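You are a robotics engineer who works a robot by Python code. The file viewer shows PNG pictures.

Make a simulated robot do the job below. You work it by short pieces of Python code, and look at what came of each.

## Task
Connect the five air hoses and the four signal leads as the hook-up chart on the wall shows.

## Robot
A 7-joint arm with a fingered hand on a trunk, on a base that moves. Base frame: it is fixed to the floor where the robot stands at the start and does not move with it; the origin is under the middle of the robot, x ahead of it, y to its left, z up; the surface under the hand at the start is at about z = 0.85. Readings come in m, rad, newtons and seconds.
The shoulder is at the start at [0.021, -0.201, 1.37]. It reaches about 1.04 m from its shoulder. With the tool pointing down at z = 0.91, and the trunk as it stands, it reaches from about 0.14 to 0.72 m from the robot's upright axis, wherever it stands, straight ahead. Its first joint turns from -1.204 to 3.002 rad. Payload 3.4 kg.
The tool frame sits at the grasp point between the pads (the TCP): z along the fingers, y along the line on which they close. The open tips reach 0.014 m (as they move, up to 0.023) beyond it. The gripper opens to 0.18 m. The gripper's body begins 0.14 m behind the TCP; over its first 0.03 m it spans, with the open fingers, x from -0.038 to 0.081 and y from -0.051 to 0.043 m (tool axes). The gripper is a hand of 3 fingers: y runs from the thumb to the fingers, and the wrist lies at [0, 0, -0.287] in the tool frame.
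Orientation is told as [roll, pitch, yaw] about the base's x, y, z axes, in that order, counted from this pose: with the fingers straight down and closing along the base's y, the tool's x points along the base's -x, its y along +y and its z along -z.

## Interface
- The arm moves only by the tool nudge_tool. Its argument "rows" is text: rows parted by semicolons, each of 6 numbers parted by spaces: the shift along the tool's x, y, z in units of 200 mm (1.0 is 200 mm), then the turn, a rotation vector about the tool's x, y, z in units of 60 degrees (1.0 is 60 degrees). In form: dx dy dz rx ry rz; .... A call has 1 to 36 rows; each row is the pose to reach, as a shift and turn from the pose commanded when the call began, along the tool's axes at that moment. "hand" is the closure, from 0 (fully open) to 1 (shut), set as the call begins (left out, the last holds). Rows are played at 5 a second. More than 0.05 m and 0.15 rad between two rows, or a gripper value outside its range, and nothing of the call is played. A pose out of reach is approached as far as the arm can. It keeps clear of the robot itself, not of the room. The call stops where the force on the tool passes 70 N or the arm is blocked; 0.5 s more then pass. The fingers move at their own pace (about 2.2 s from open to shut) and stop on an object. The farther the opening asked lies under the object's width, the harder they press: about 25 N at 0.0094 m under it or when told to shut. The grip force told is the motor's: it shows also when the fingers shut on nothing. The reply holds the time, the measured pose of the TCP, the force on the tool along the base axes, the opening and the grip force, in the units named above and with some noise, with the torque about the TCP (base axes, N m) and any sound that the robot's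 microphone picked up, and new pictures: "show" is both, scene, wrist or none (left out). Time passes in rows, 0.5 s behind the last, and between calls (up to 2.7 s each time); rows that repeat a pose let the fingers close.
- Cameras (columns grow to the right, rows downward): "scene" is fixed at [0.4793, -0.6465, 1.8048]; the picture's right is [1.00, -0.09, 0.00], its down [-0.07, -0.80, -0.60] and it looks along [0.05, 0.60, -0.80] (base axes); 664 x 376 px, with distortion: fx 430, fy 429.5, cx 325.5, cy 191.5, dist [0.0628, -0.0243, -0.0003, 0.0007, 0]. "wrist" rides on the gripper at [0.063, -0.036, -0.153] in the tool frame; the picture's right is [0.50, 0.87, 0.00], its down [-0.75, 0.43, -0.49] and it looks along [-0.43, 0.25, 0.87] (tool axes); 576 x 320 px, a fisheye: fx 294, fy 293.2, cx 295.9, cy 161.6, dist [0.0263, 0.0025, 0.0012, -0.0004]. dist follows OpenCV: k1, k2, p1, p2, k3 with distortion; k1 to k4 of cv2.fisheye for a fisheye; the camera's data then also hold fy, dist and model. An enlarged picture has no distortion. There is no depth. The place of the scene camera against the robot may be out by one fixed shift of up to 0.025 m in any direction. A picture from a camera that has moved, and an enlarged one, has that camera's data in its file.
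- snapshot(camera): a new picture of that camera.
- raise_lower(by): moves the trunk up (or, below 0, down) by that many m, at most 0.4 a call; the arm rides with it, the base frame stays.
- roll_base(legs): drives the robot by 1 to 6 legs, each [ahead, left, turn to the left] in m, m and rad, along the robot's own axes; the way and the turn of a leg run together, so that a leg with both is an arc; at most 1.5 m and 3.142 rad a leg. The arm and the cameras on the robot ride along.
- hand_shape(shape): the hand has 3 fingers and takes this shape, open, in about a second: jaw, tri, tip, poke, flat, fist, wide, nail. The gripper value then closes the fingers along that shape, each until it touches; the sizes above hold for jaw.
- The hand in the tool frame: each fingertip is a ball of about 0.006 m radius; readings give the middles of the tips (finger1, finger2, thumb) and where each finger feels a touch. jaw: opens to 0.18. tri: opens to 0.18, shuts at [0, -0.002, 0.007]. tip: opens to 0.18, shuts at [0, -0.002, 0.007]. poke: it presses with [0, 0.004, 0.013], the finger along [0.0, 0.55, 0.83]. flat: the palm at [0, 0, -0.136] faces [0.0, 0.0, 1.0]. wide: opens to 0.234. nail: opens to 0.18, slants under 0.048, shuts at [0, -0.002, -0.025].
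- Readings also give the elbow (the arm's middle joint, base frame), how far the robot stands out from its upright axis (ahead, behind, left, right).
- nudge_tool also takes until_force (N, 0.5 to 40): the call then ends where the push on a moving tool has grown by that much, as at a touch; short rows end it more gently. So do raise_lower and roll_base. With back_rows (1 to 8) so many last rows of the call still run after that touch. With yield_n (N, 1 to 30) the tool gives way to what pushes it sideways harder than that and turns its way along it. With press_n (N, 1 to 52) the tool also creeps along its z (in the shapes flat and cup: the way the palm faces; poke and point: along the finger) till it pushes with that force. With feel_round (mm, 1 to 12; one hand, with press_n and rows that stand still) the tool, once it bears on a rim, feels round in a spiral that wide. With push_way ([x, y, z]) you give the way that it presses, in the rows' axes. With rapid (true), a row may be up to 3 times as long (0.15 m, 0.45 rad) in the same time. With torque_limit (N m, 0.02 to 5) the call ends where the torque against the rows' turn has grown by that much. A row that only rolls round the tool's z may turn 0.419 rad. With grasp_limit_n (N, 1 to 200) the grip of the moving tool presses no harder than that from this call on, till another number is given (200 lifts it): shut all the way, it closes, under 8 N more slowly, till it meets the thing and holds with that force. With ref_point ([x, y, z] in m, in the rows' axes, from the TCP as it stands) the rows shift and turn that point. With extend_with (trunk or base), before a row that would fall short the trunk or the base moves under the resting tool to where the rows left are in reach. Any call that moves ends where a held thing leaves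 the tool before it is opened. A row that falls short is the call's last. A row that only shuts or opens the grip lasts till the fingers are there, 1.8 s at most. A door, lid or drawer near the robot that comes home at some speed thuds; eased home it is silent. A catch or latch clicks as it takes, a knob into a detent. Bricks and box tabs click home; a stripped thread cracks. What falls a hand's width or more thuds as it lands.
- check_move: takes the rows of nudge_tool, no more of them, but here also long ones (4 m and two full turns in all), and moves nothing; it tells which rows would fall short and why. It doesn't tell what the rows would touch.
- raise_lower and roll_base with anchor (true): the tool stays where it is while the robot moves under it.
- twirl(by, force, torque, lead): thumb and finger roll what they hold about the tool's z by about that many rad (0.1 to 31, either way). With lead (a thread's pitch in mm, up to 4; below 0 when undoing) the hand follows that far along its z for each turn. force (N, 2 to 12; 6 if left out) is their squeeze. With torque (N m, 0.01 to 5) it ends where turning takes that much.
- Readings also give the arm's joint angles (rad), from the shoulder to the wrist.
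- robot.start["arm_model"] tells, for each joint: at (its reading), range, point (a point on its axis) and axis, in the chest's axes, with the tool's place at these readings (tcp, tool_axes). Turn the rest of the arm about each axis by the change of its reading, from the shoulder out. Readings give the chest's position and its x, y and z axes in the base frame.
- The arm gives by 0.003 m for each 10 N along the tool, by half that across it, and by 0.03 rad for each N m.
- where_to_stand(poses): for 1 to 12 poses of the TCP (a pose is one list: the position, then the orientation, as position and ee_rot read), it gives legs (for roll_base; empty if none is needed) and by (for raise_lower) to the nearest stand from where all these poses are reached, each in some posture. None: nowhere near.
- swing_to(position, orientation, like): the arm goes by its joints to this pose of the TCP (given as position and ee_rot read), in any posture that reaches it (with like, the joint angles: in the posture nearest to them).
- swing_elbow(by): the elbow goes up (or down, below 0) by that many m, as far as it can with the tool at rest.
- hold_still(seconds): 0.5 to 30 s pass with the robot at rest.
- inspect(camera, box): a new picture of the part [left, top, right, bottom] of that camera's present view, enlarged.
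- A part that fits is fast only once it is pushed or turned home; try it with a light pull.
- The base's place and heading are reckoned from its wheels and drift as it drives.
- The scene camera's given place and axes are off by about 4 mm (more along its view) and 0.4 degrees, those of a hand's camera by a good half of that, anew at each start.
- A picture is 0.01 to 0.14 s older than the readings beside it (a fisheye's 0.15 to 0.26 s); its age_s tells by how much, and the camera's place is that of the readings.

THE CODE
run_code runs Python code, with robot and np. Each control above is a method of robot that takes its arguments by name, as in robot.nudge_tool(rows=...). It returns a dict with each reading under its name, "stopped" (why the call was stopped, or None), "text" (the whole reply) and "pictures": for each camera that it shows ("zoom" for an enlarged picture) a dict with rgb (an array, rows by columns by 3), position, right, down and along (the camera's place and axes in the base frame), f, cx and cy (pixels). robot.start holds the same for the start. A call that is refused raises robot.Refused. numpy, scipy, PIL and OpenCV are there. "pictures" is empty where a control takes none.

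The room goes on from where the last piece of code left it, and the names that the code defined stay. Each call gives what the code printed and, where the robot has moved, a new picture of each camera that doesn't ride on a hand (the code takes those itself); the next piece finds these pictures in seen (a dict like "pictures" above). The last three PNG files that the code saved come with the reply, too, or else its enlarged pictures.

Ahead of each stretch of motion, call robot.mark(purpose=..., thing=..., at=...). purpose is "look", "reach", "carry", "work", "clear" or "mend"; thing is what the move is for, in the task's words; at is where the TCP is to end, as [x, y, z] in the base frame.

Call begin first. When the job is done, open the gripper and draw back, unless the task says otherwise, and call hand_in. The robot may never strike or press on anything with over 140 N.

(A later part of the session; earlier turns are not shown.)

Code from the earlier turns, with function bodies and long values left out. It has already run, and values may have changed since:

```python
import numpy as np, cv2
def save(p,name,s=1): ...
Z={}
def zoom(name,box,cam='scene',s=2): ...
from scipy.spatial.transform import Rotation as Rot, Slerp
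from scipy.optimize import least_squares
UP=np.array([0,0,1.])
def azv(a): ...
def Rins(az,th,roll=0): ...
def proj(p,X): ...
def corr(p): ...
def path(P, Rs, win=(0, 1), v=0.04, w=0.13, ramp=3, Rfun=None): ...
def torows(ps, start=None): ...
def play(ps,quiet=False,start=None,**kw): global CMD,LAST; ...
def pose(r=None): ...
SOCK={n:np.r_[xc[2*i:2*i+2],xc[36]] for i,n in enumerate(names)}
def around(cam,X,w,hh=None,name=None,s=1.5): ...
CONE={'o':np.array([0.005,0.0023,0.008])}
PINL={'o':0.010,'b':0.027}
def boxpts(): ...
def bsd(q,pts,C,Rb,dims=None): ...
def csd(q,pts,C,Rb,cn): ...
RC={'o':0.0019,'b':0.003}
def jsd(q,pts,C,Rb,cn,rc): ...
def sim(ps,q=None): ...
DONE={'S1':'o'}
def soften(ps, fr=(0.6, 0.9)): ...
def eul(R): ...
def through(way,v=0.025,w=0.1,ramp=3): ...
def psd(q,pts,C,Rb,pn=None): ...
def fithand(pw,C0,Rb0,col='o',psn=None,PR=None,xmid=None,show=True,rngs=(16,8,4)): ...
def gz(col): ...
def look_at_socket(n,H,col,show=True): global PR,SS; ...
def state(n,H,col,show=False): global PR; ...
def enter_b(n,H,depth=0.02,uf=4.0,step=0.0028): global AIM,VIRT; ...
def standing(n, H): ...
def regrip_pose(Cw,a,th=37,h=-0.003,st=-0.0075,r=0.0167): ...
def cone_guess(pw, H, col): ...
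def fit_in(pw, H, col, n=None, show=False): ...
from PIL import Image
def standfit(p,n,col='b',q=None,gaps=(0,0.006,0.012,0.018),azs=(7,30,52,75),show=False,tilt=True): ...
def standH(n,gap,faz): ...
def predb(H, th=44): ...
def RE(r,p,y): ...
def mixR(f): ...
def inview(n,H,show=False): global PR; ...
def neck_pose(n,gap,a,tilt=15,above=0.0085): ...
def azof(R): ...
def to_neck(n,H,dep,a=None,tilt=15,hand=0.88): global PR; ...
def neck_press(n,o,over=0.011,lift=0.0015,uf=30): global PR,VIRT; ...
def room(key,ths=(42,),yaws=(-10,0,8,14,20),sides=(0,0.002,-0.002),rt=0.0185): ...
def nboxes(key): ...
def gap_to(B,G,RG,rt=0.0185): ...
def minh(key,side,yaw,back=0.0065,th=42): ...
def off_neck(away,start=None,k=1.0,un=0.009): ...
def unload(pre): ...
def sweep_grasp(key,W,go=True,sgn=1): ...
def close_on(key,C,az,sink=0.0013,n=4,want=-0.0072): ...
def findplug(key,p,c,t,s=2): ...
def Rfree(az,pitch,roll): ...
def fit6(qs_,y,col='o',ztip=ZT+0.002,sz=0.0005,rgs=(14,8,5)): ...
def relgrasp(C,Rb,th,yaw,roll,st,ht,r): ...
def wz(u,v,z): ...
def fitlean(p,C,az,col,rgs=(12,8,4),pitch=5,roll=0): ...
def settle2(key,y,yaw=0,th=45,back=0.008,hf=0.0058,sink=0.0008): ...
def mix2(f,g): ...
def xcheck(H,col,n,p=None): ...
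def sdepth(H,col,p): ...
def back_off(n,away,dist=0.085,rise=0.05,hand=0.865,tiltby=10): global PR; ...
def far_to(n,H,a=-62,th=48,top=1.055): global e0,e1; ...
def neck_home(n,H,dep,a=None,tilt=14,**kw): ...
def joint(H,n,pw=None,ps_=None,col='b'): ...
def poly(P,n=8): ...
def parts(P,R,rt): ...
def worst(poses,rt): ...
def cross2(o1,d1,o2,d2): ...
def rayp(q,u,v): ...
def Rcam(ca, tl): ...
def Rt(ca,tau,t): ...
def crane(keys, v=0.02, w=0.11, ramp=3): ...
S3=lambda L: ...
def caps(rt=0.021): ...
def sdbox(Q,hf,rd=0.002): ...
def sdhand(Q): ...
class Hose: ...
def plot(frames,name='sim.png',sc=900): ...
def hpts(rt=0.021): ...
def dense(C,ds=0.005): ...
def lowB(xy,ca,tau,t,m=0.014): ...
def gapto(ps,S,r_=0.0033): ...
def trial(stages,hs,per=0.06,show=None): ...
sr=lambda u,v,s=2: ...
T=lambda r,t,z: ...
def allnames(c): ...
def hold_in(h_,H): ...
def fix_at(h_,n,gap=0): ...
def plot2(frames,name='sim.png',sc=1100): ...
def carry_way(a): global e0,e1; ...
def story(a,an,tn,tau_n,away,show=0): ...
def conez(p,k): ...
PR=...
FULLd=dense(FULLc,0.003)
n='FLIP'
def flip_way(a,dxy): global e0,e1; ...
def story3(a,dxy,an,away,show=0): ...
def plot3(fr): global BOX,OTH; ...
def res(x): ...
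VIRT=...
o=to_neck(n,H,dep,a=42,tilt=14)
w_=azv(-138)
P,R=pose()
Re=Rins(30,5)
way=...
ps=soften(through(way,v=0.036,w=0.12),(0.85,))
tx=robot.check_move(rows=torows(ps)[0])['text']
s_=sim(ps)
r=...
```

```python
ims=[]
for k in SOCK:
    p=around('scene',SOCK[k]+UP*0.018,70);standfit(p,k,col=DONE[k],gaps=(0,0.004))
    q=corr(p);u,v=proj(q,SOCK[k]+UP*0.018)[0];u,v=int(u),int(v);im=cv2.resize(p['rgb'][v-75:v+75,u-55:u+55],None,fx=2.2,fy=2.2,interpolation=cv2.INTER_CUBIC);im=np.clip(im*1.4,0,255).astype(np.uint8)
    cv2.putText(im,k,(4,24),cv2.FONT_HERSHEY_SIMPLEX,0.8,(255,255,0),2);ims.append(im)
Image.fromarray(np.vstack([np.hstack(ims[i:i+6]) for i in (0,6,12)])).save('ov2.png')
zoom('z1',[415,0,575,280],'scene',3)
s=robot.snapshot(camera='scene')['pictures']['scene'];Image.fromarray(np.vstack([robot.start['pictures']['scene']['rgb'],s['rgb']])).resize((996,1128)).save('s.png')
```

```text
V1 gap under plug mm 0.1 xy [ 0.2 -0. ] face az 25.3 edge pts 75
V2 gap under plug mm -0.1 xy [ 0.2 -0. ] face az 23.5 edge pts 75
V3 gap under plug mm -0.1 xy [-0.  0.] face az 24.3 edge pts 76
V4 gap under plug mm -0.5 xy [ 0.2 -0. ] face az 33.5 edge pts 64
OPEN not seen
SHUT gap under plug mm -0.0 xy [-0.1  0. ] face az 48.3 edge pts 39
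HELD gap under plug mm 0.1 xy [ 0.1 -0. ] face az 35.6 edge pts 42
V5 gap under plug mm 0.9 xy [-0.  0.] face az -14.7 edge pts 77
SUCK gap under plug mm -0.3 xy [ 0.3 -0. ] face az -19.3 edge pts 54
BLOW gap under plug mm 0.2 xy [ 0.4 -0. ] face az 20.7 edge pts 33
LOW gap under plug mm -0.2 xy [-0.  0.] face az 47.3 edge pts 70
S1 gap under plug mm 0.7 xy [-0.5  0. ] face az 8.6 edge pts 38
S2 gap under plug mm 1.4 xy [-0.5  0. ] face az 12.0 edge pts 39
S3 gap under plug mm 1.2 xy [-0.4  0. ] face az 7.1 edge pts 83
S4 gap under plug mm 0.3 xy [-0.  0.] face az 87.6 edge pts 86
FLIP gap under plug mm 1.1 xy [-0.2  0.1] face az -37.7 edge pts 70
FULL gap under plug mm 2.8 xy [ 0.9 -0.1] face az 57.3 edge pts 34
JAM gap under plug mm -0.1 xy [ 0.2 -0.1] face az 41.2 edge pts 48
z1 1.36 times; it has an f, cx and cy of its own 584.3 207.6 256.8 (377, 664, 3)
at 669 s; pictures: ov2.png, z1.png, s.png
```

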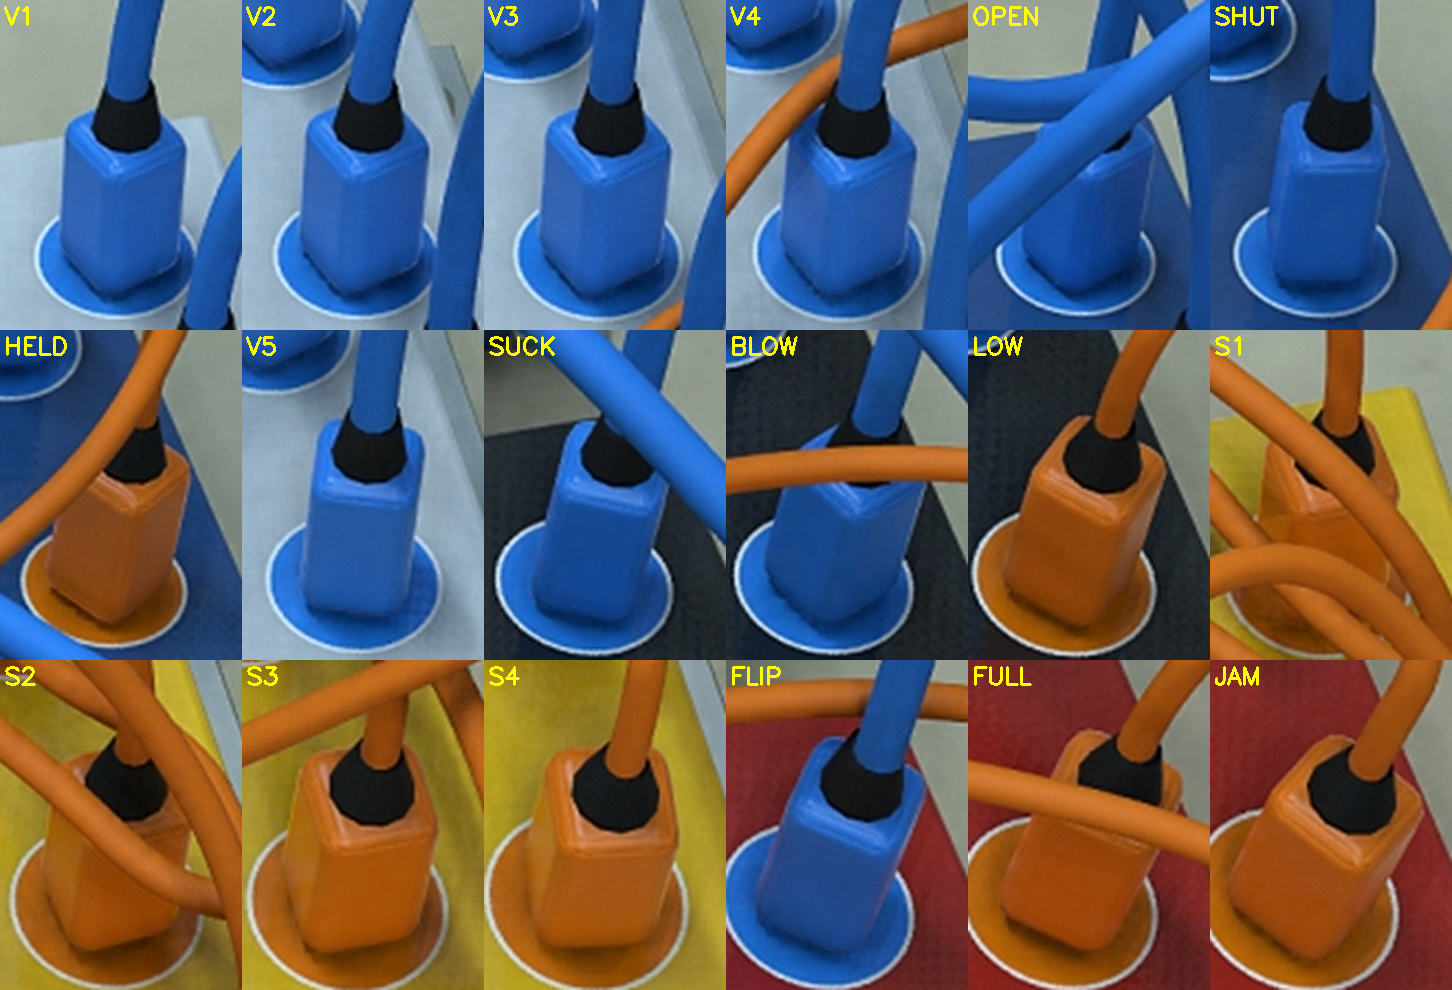

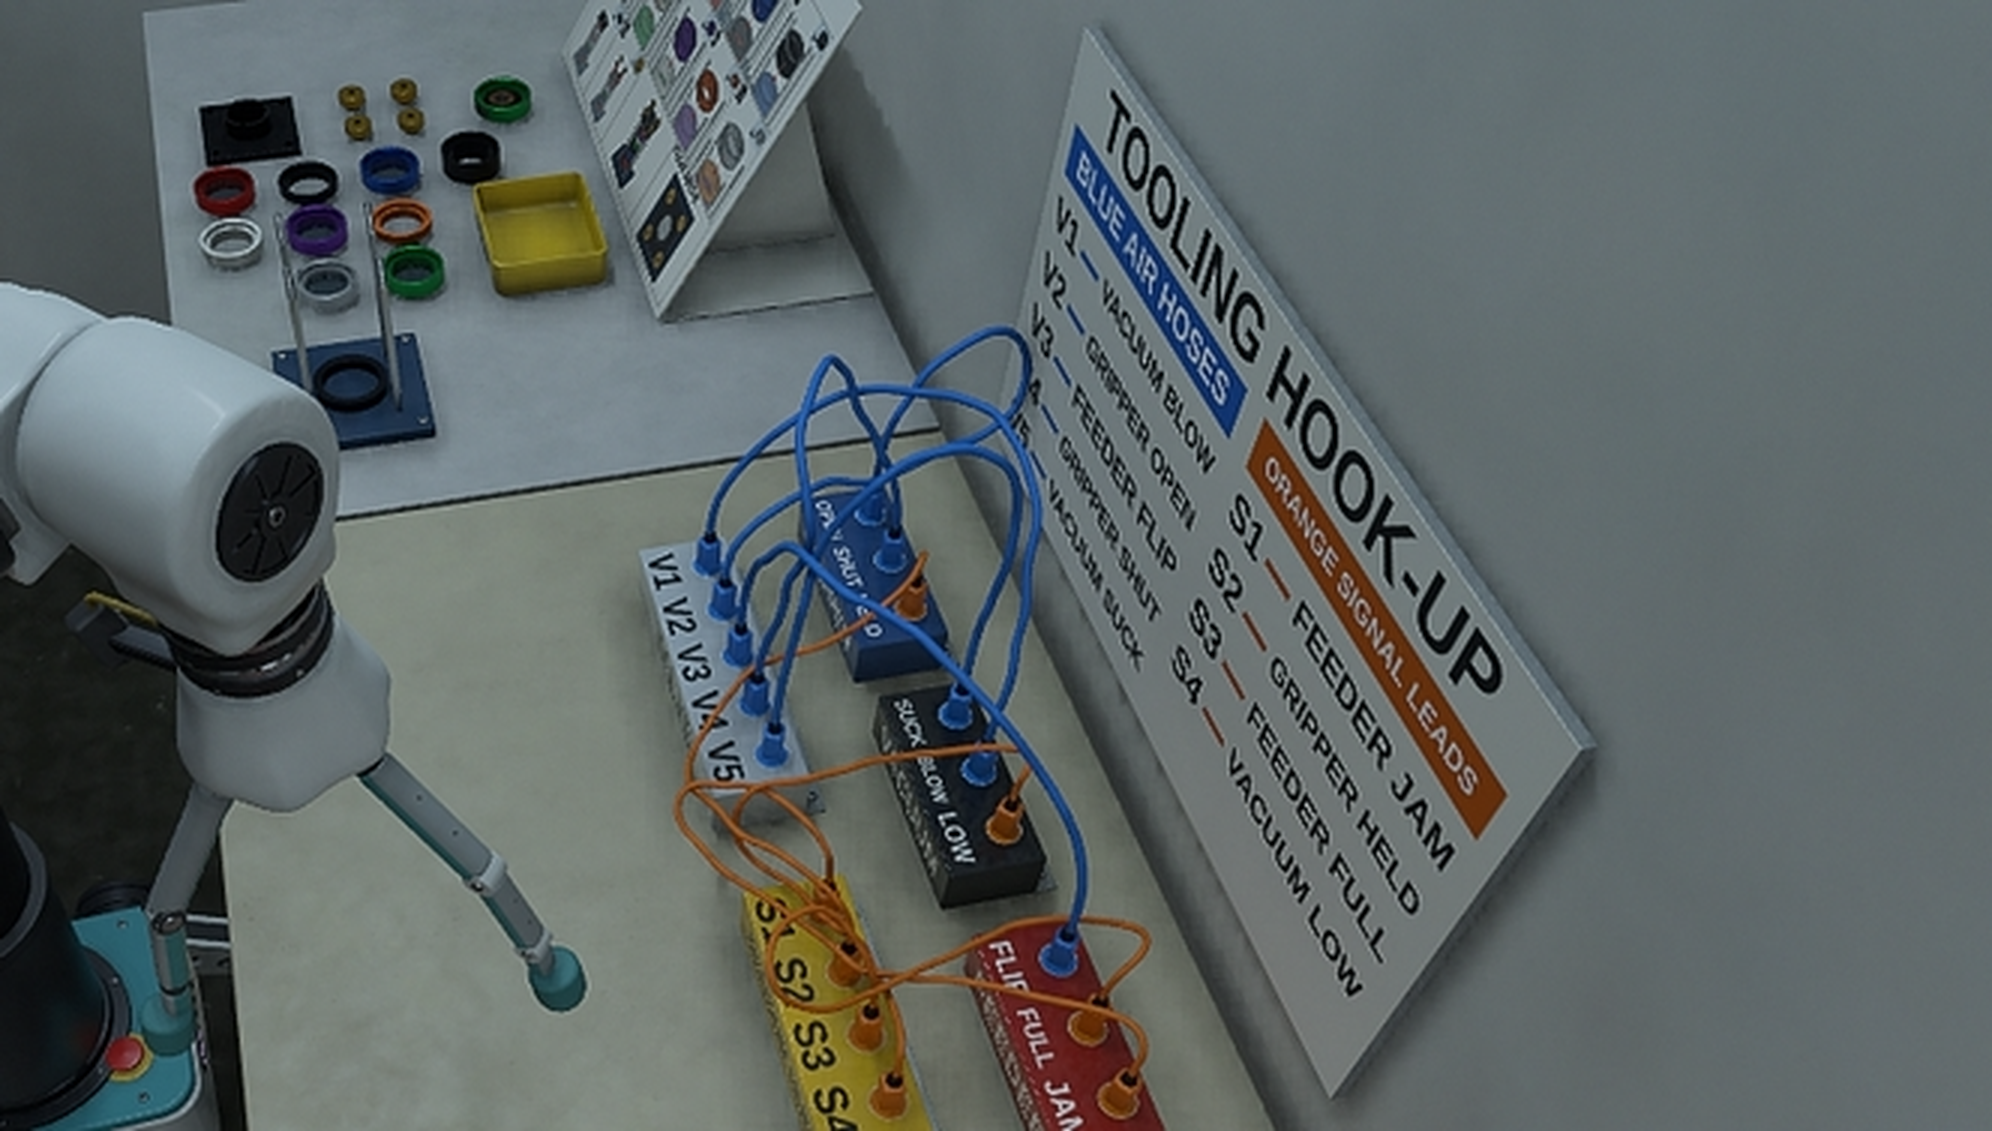

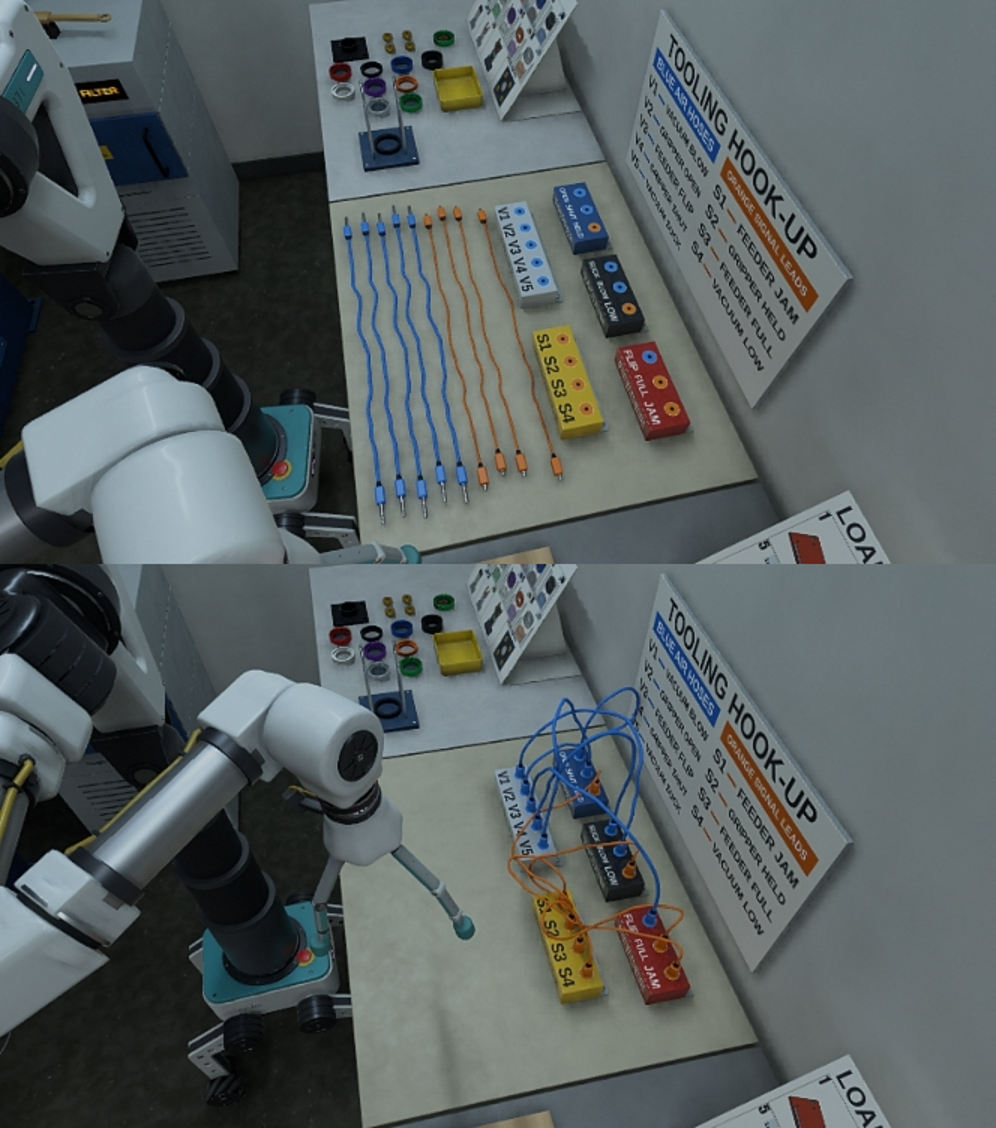

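```python
def crop(p,k,mm=0.022,sz=(440,600)):
    q=corr(p);u,v=proj(q,SOCK[k]+UP*0.016)[0];dist=(SOCK[k]-q['position'])@q['along'];s_=sz[0]/2/(p['f']*mm/dist)
    M=np.array([[s_,0,sz[0]/2-u*s_],[0,s_,sz[1]/2-v*s_]]);return np.clip(cv2.warpAffine(p['rgb'],M,sz,flags=cv2.INTER_CUBIC)*1.4,0,255).astype(np.uint8)
print({k:np.round(proj(corr(Z[k]),SOCK['FULL'])[0]).tolist() for k in ('z3','h3','z1.png','h1','h2')})
now=around('scene',SOCK['FULL']+UP*0.018,246);big=around('scene',SOCK['FULL']+UP*0.018,64)
Image.fromarray(np.hstack([crop(Z['z3'],'FULL'),crop(Z['z1.png'],'FULL'),crop(now,'FULL'),crop(big,'FULL')])).save('ov2.png')
standfit(big,'FULL',col='o',gaps=(0,0.002),show=True);print(PINL)
```

```text
{'z3': [573.0, 335.0], 'h3': [464.0, 291.0], 'z1.png': [545.0, 287.0], 'h1': [1458.0, 1294.0], 'h2': [375.0, 372.0]}
FULL gap under plug mm 2.9 xy [ 1.  -0.1] face az 6.7 edge pts 37
{'o': 0.009, 'b': 0.03}
at 669 s; pictures: ov2.png, ov.png
```

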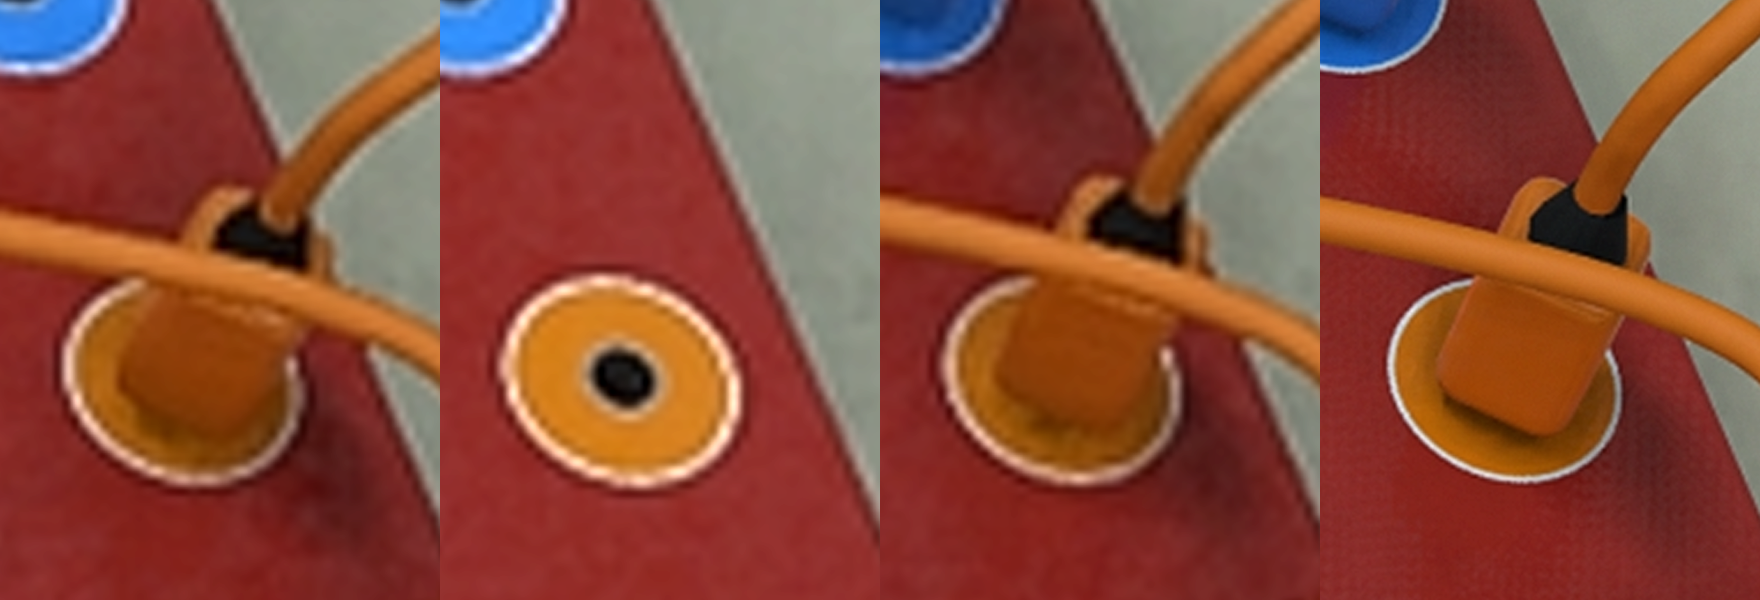

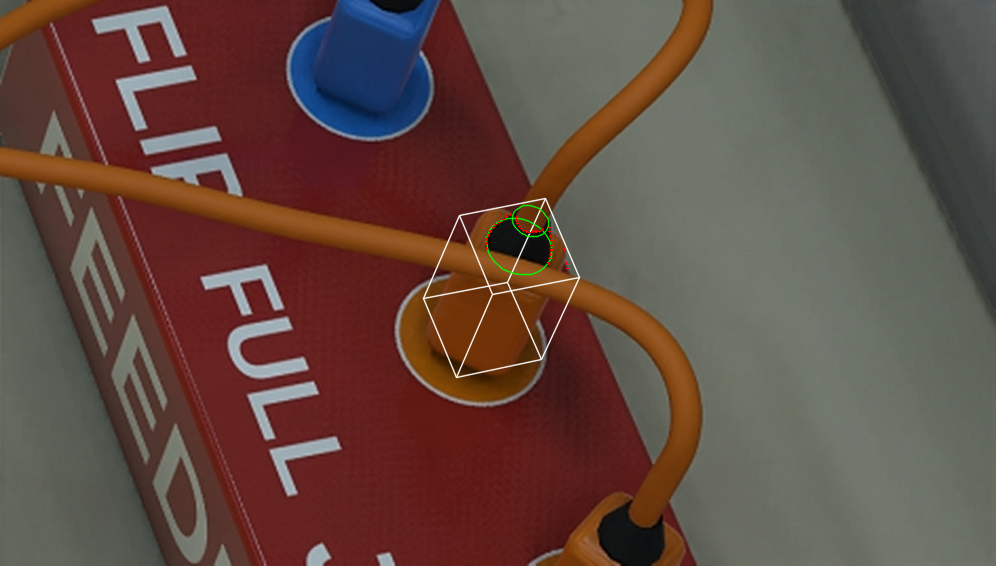

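```python
big2=around('scene',SOCK['JAM']+UP*0.018,64);big3=around('scene',SOCK['S3']+UP*0.018,64)
Image.fromarray(np.hstack([crop(big,'FULL',0.016,(600,820)),crop(big2,'JAM',0.016,(600,820)),crop(big3,'S3',0.016,(600,820))])).save('ov2.png')
```

```text
at 669 s; pictures: ov2.png
```

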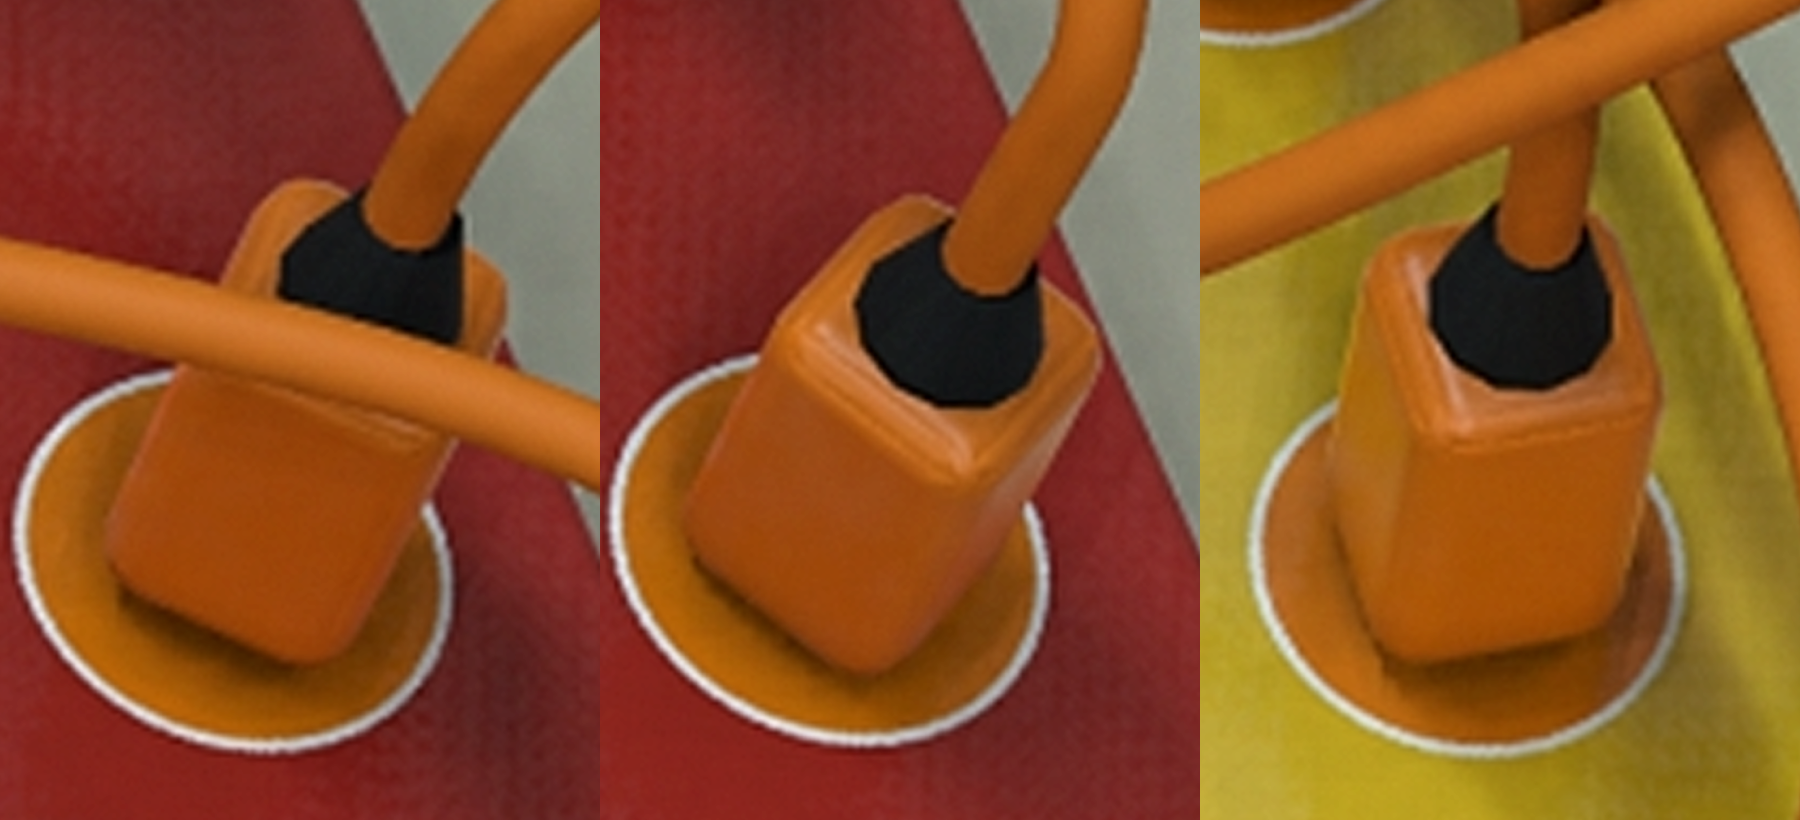

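```python
def leanfit(p,k,body,cone,junc,faz,ox):
    q=corr(p);u,v=proj(q,SOCK[k]+UP*0.016)[0];dist=(SOCK[k]-q['position'])@q['along'];s_=300/(p['f']*0.016/dist)
    f=lambda L:(np.array(L,float)-[ox+300,410])/s_+[u,v];bp,cp,jp=f(body),f(cone),f(junc);a_=azv(faz);Rb=np.c_[-UP,np.cross(-a_,-UP),-a_]
    def st(x):
        R_=Rot.from_rotvec(x[3:6]*30).as_matrix()@Rb;return SOCK[k]+x[:3]-R_[:,0]*0.013,R_
    def res(x):
        C,R_=st(x);return np.r_[bsd(q,bp,C,R_),csd(q,cp,C,R_,CONE['o']),jsd(q,jp,C,R_,CONE['o'],RC['o']),x[:2]/0.00012]/0.3
    s=least_squares(res,np.zeros(6),x_scale=0.001);C,R_=st(s.x);low=((C+boxpts()@R_.T)[:,2].min()-SOCK[k][2])
    print(k,'foot centre',(s.x[:3]*1000).round(2),'lean deg',np.degrees(-R_[:2,0]).round(1),'lowest edge mm %.2f'%(low*1000),'rms %.2f'%(np.std(s.fun)*0.3))
leanfit(big,'FULL',[(305,179),(275,190),(250,215),(228,262),(175,372),(140,450),(108,530),(110,560),(135,590),(200,623),(270,657),(310,665),(345,645),(385,575),(425,500),(455,440),(500,335),(506,290),(490,262),(335,183)],[(281,260),(320,222),(355,193),(464,225),(464,290)],[(375,232),(400,250),(430,247)],62,0)
leanfit(big2,'JAM',[(915,195),(885,208),(830,265),(780,320),(735,410),(690,505),(690,540),(720,575),(790,628),(840,665),(870,675),(900,655),(960,590),(1020,515),(1065,435),(1100,360),(1090,320),(1055,288)],[(855,300),(870,265),(910,240),(1040,275),(1044,340),(1020,395),(960,408),(900,385),(865,345)],[(950,275),(985,296),(1015,290)],41,600)
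leanfit(big3,'S3',[(1440,227),(1390,240),(1368,270),(1345,360),(1332,450),(1340,540),(1370,630),(1400,660),(1450,660),(1530,642),(1600,620),(1628,570),(1648,480),(1662,390),(1645,310),(1615,232)],[(1431,290),(1460,245),(1495,208),(1590,232),(1612,290),(1600,345),(1560,380),(1520,388),(1470,372),(1438,335)],[(1505,252),(1535,270),(1570,262)],7,1200)
```

```text
FULL foot centre [ 0.05 -0.04  0.93] lean deg [3.3 1.5] lowest edge mm 0.64 rms 0.43
JAM foot centre [ 0.03 -0.03  0.3 ] lean deg [ 0.3 -0.5] lowest edge mm 0.30 rms 0.45
S3 foot centre [ 0.01 -0.   -0.34] lean deg [0.3 1.5] lowest edge mm -0.42 rms 0.61
at 669 s; pictures: none, as the robot has not moved
```

```python
from PIL import Image
r_=robot.snapshot(camera="scene")
im_=r_["pictures"]["scene"]["rgb"]
Image.fromarray(np.asarray(im_).astype('uint8')).resize((1328,752),Image.LANCZOS).save("final_scene.png")
print(r_["text"][:1200])
z_=robot.inspect(camera="scene", box=[300,60,664,300])
Image.fromarray(np.asarray(z_["pictures"]["zoom"]["rgb"]).astype('uint8')).save("final_zoom.png")
```

```text
taken
at 669 s; pictures: final_scene.png, final_zoom.png
```

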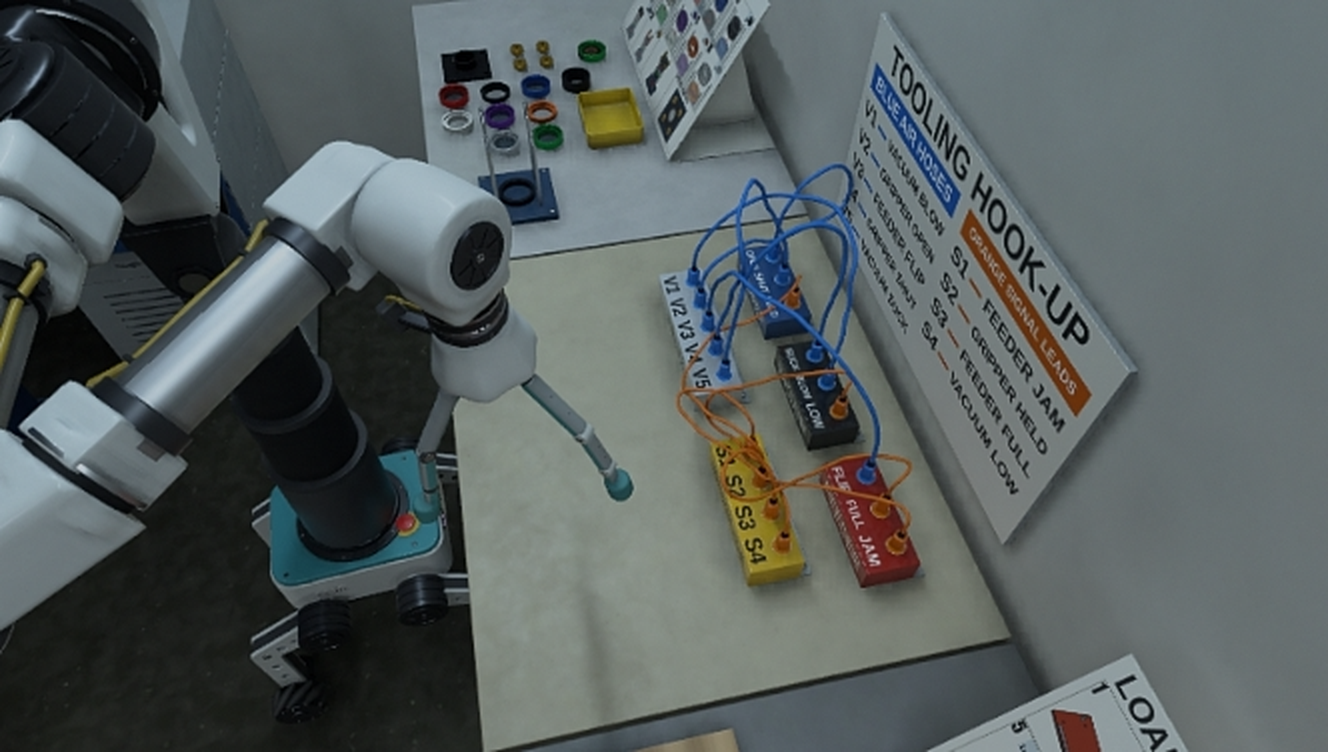

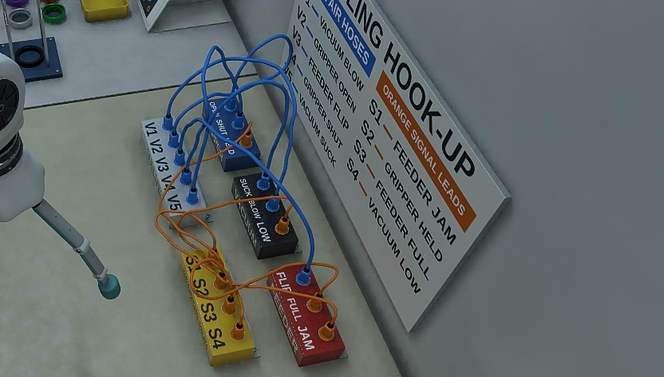

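Request:
hand_in()

```text
Handed in.
```

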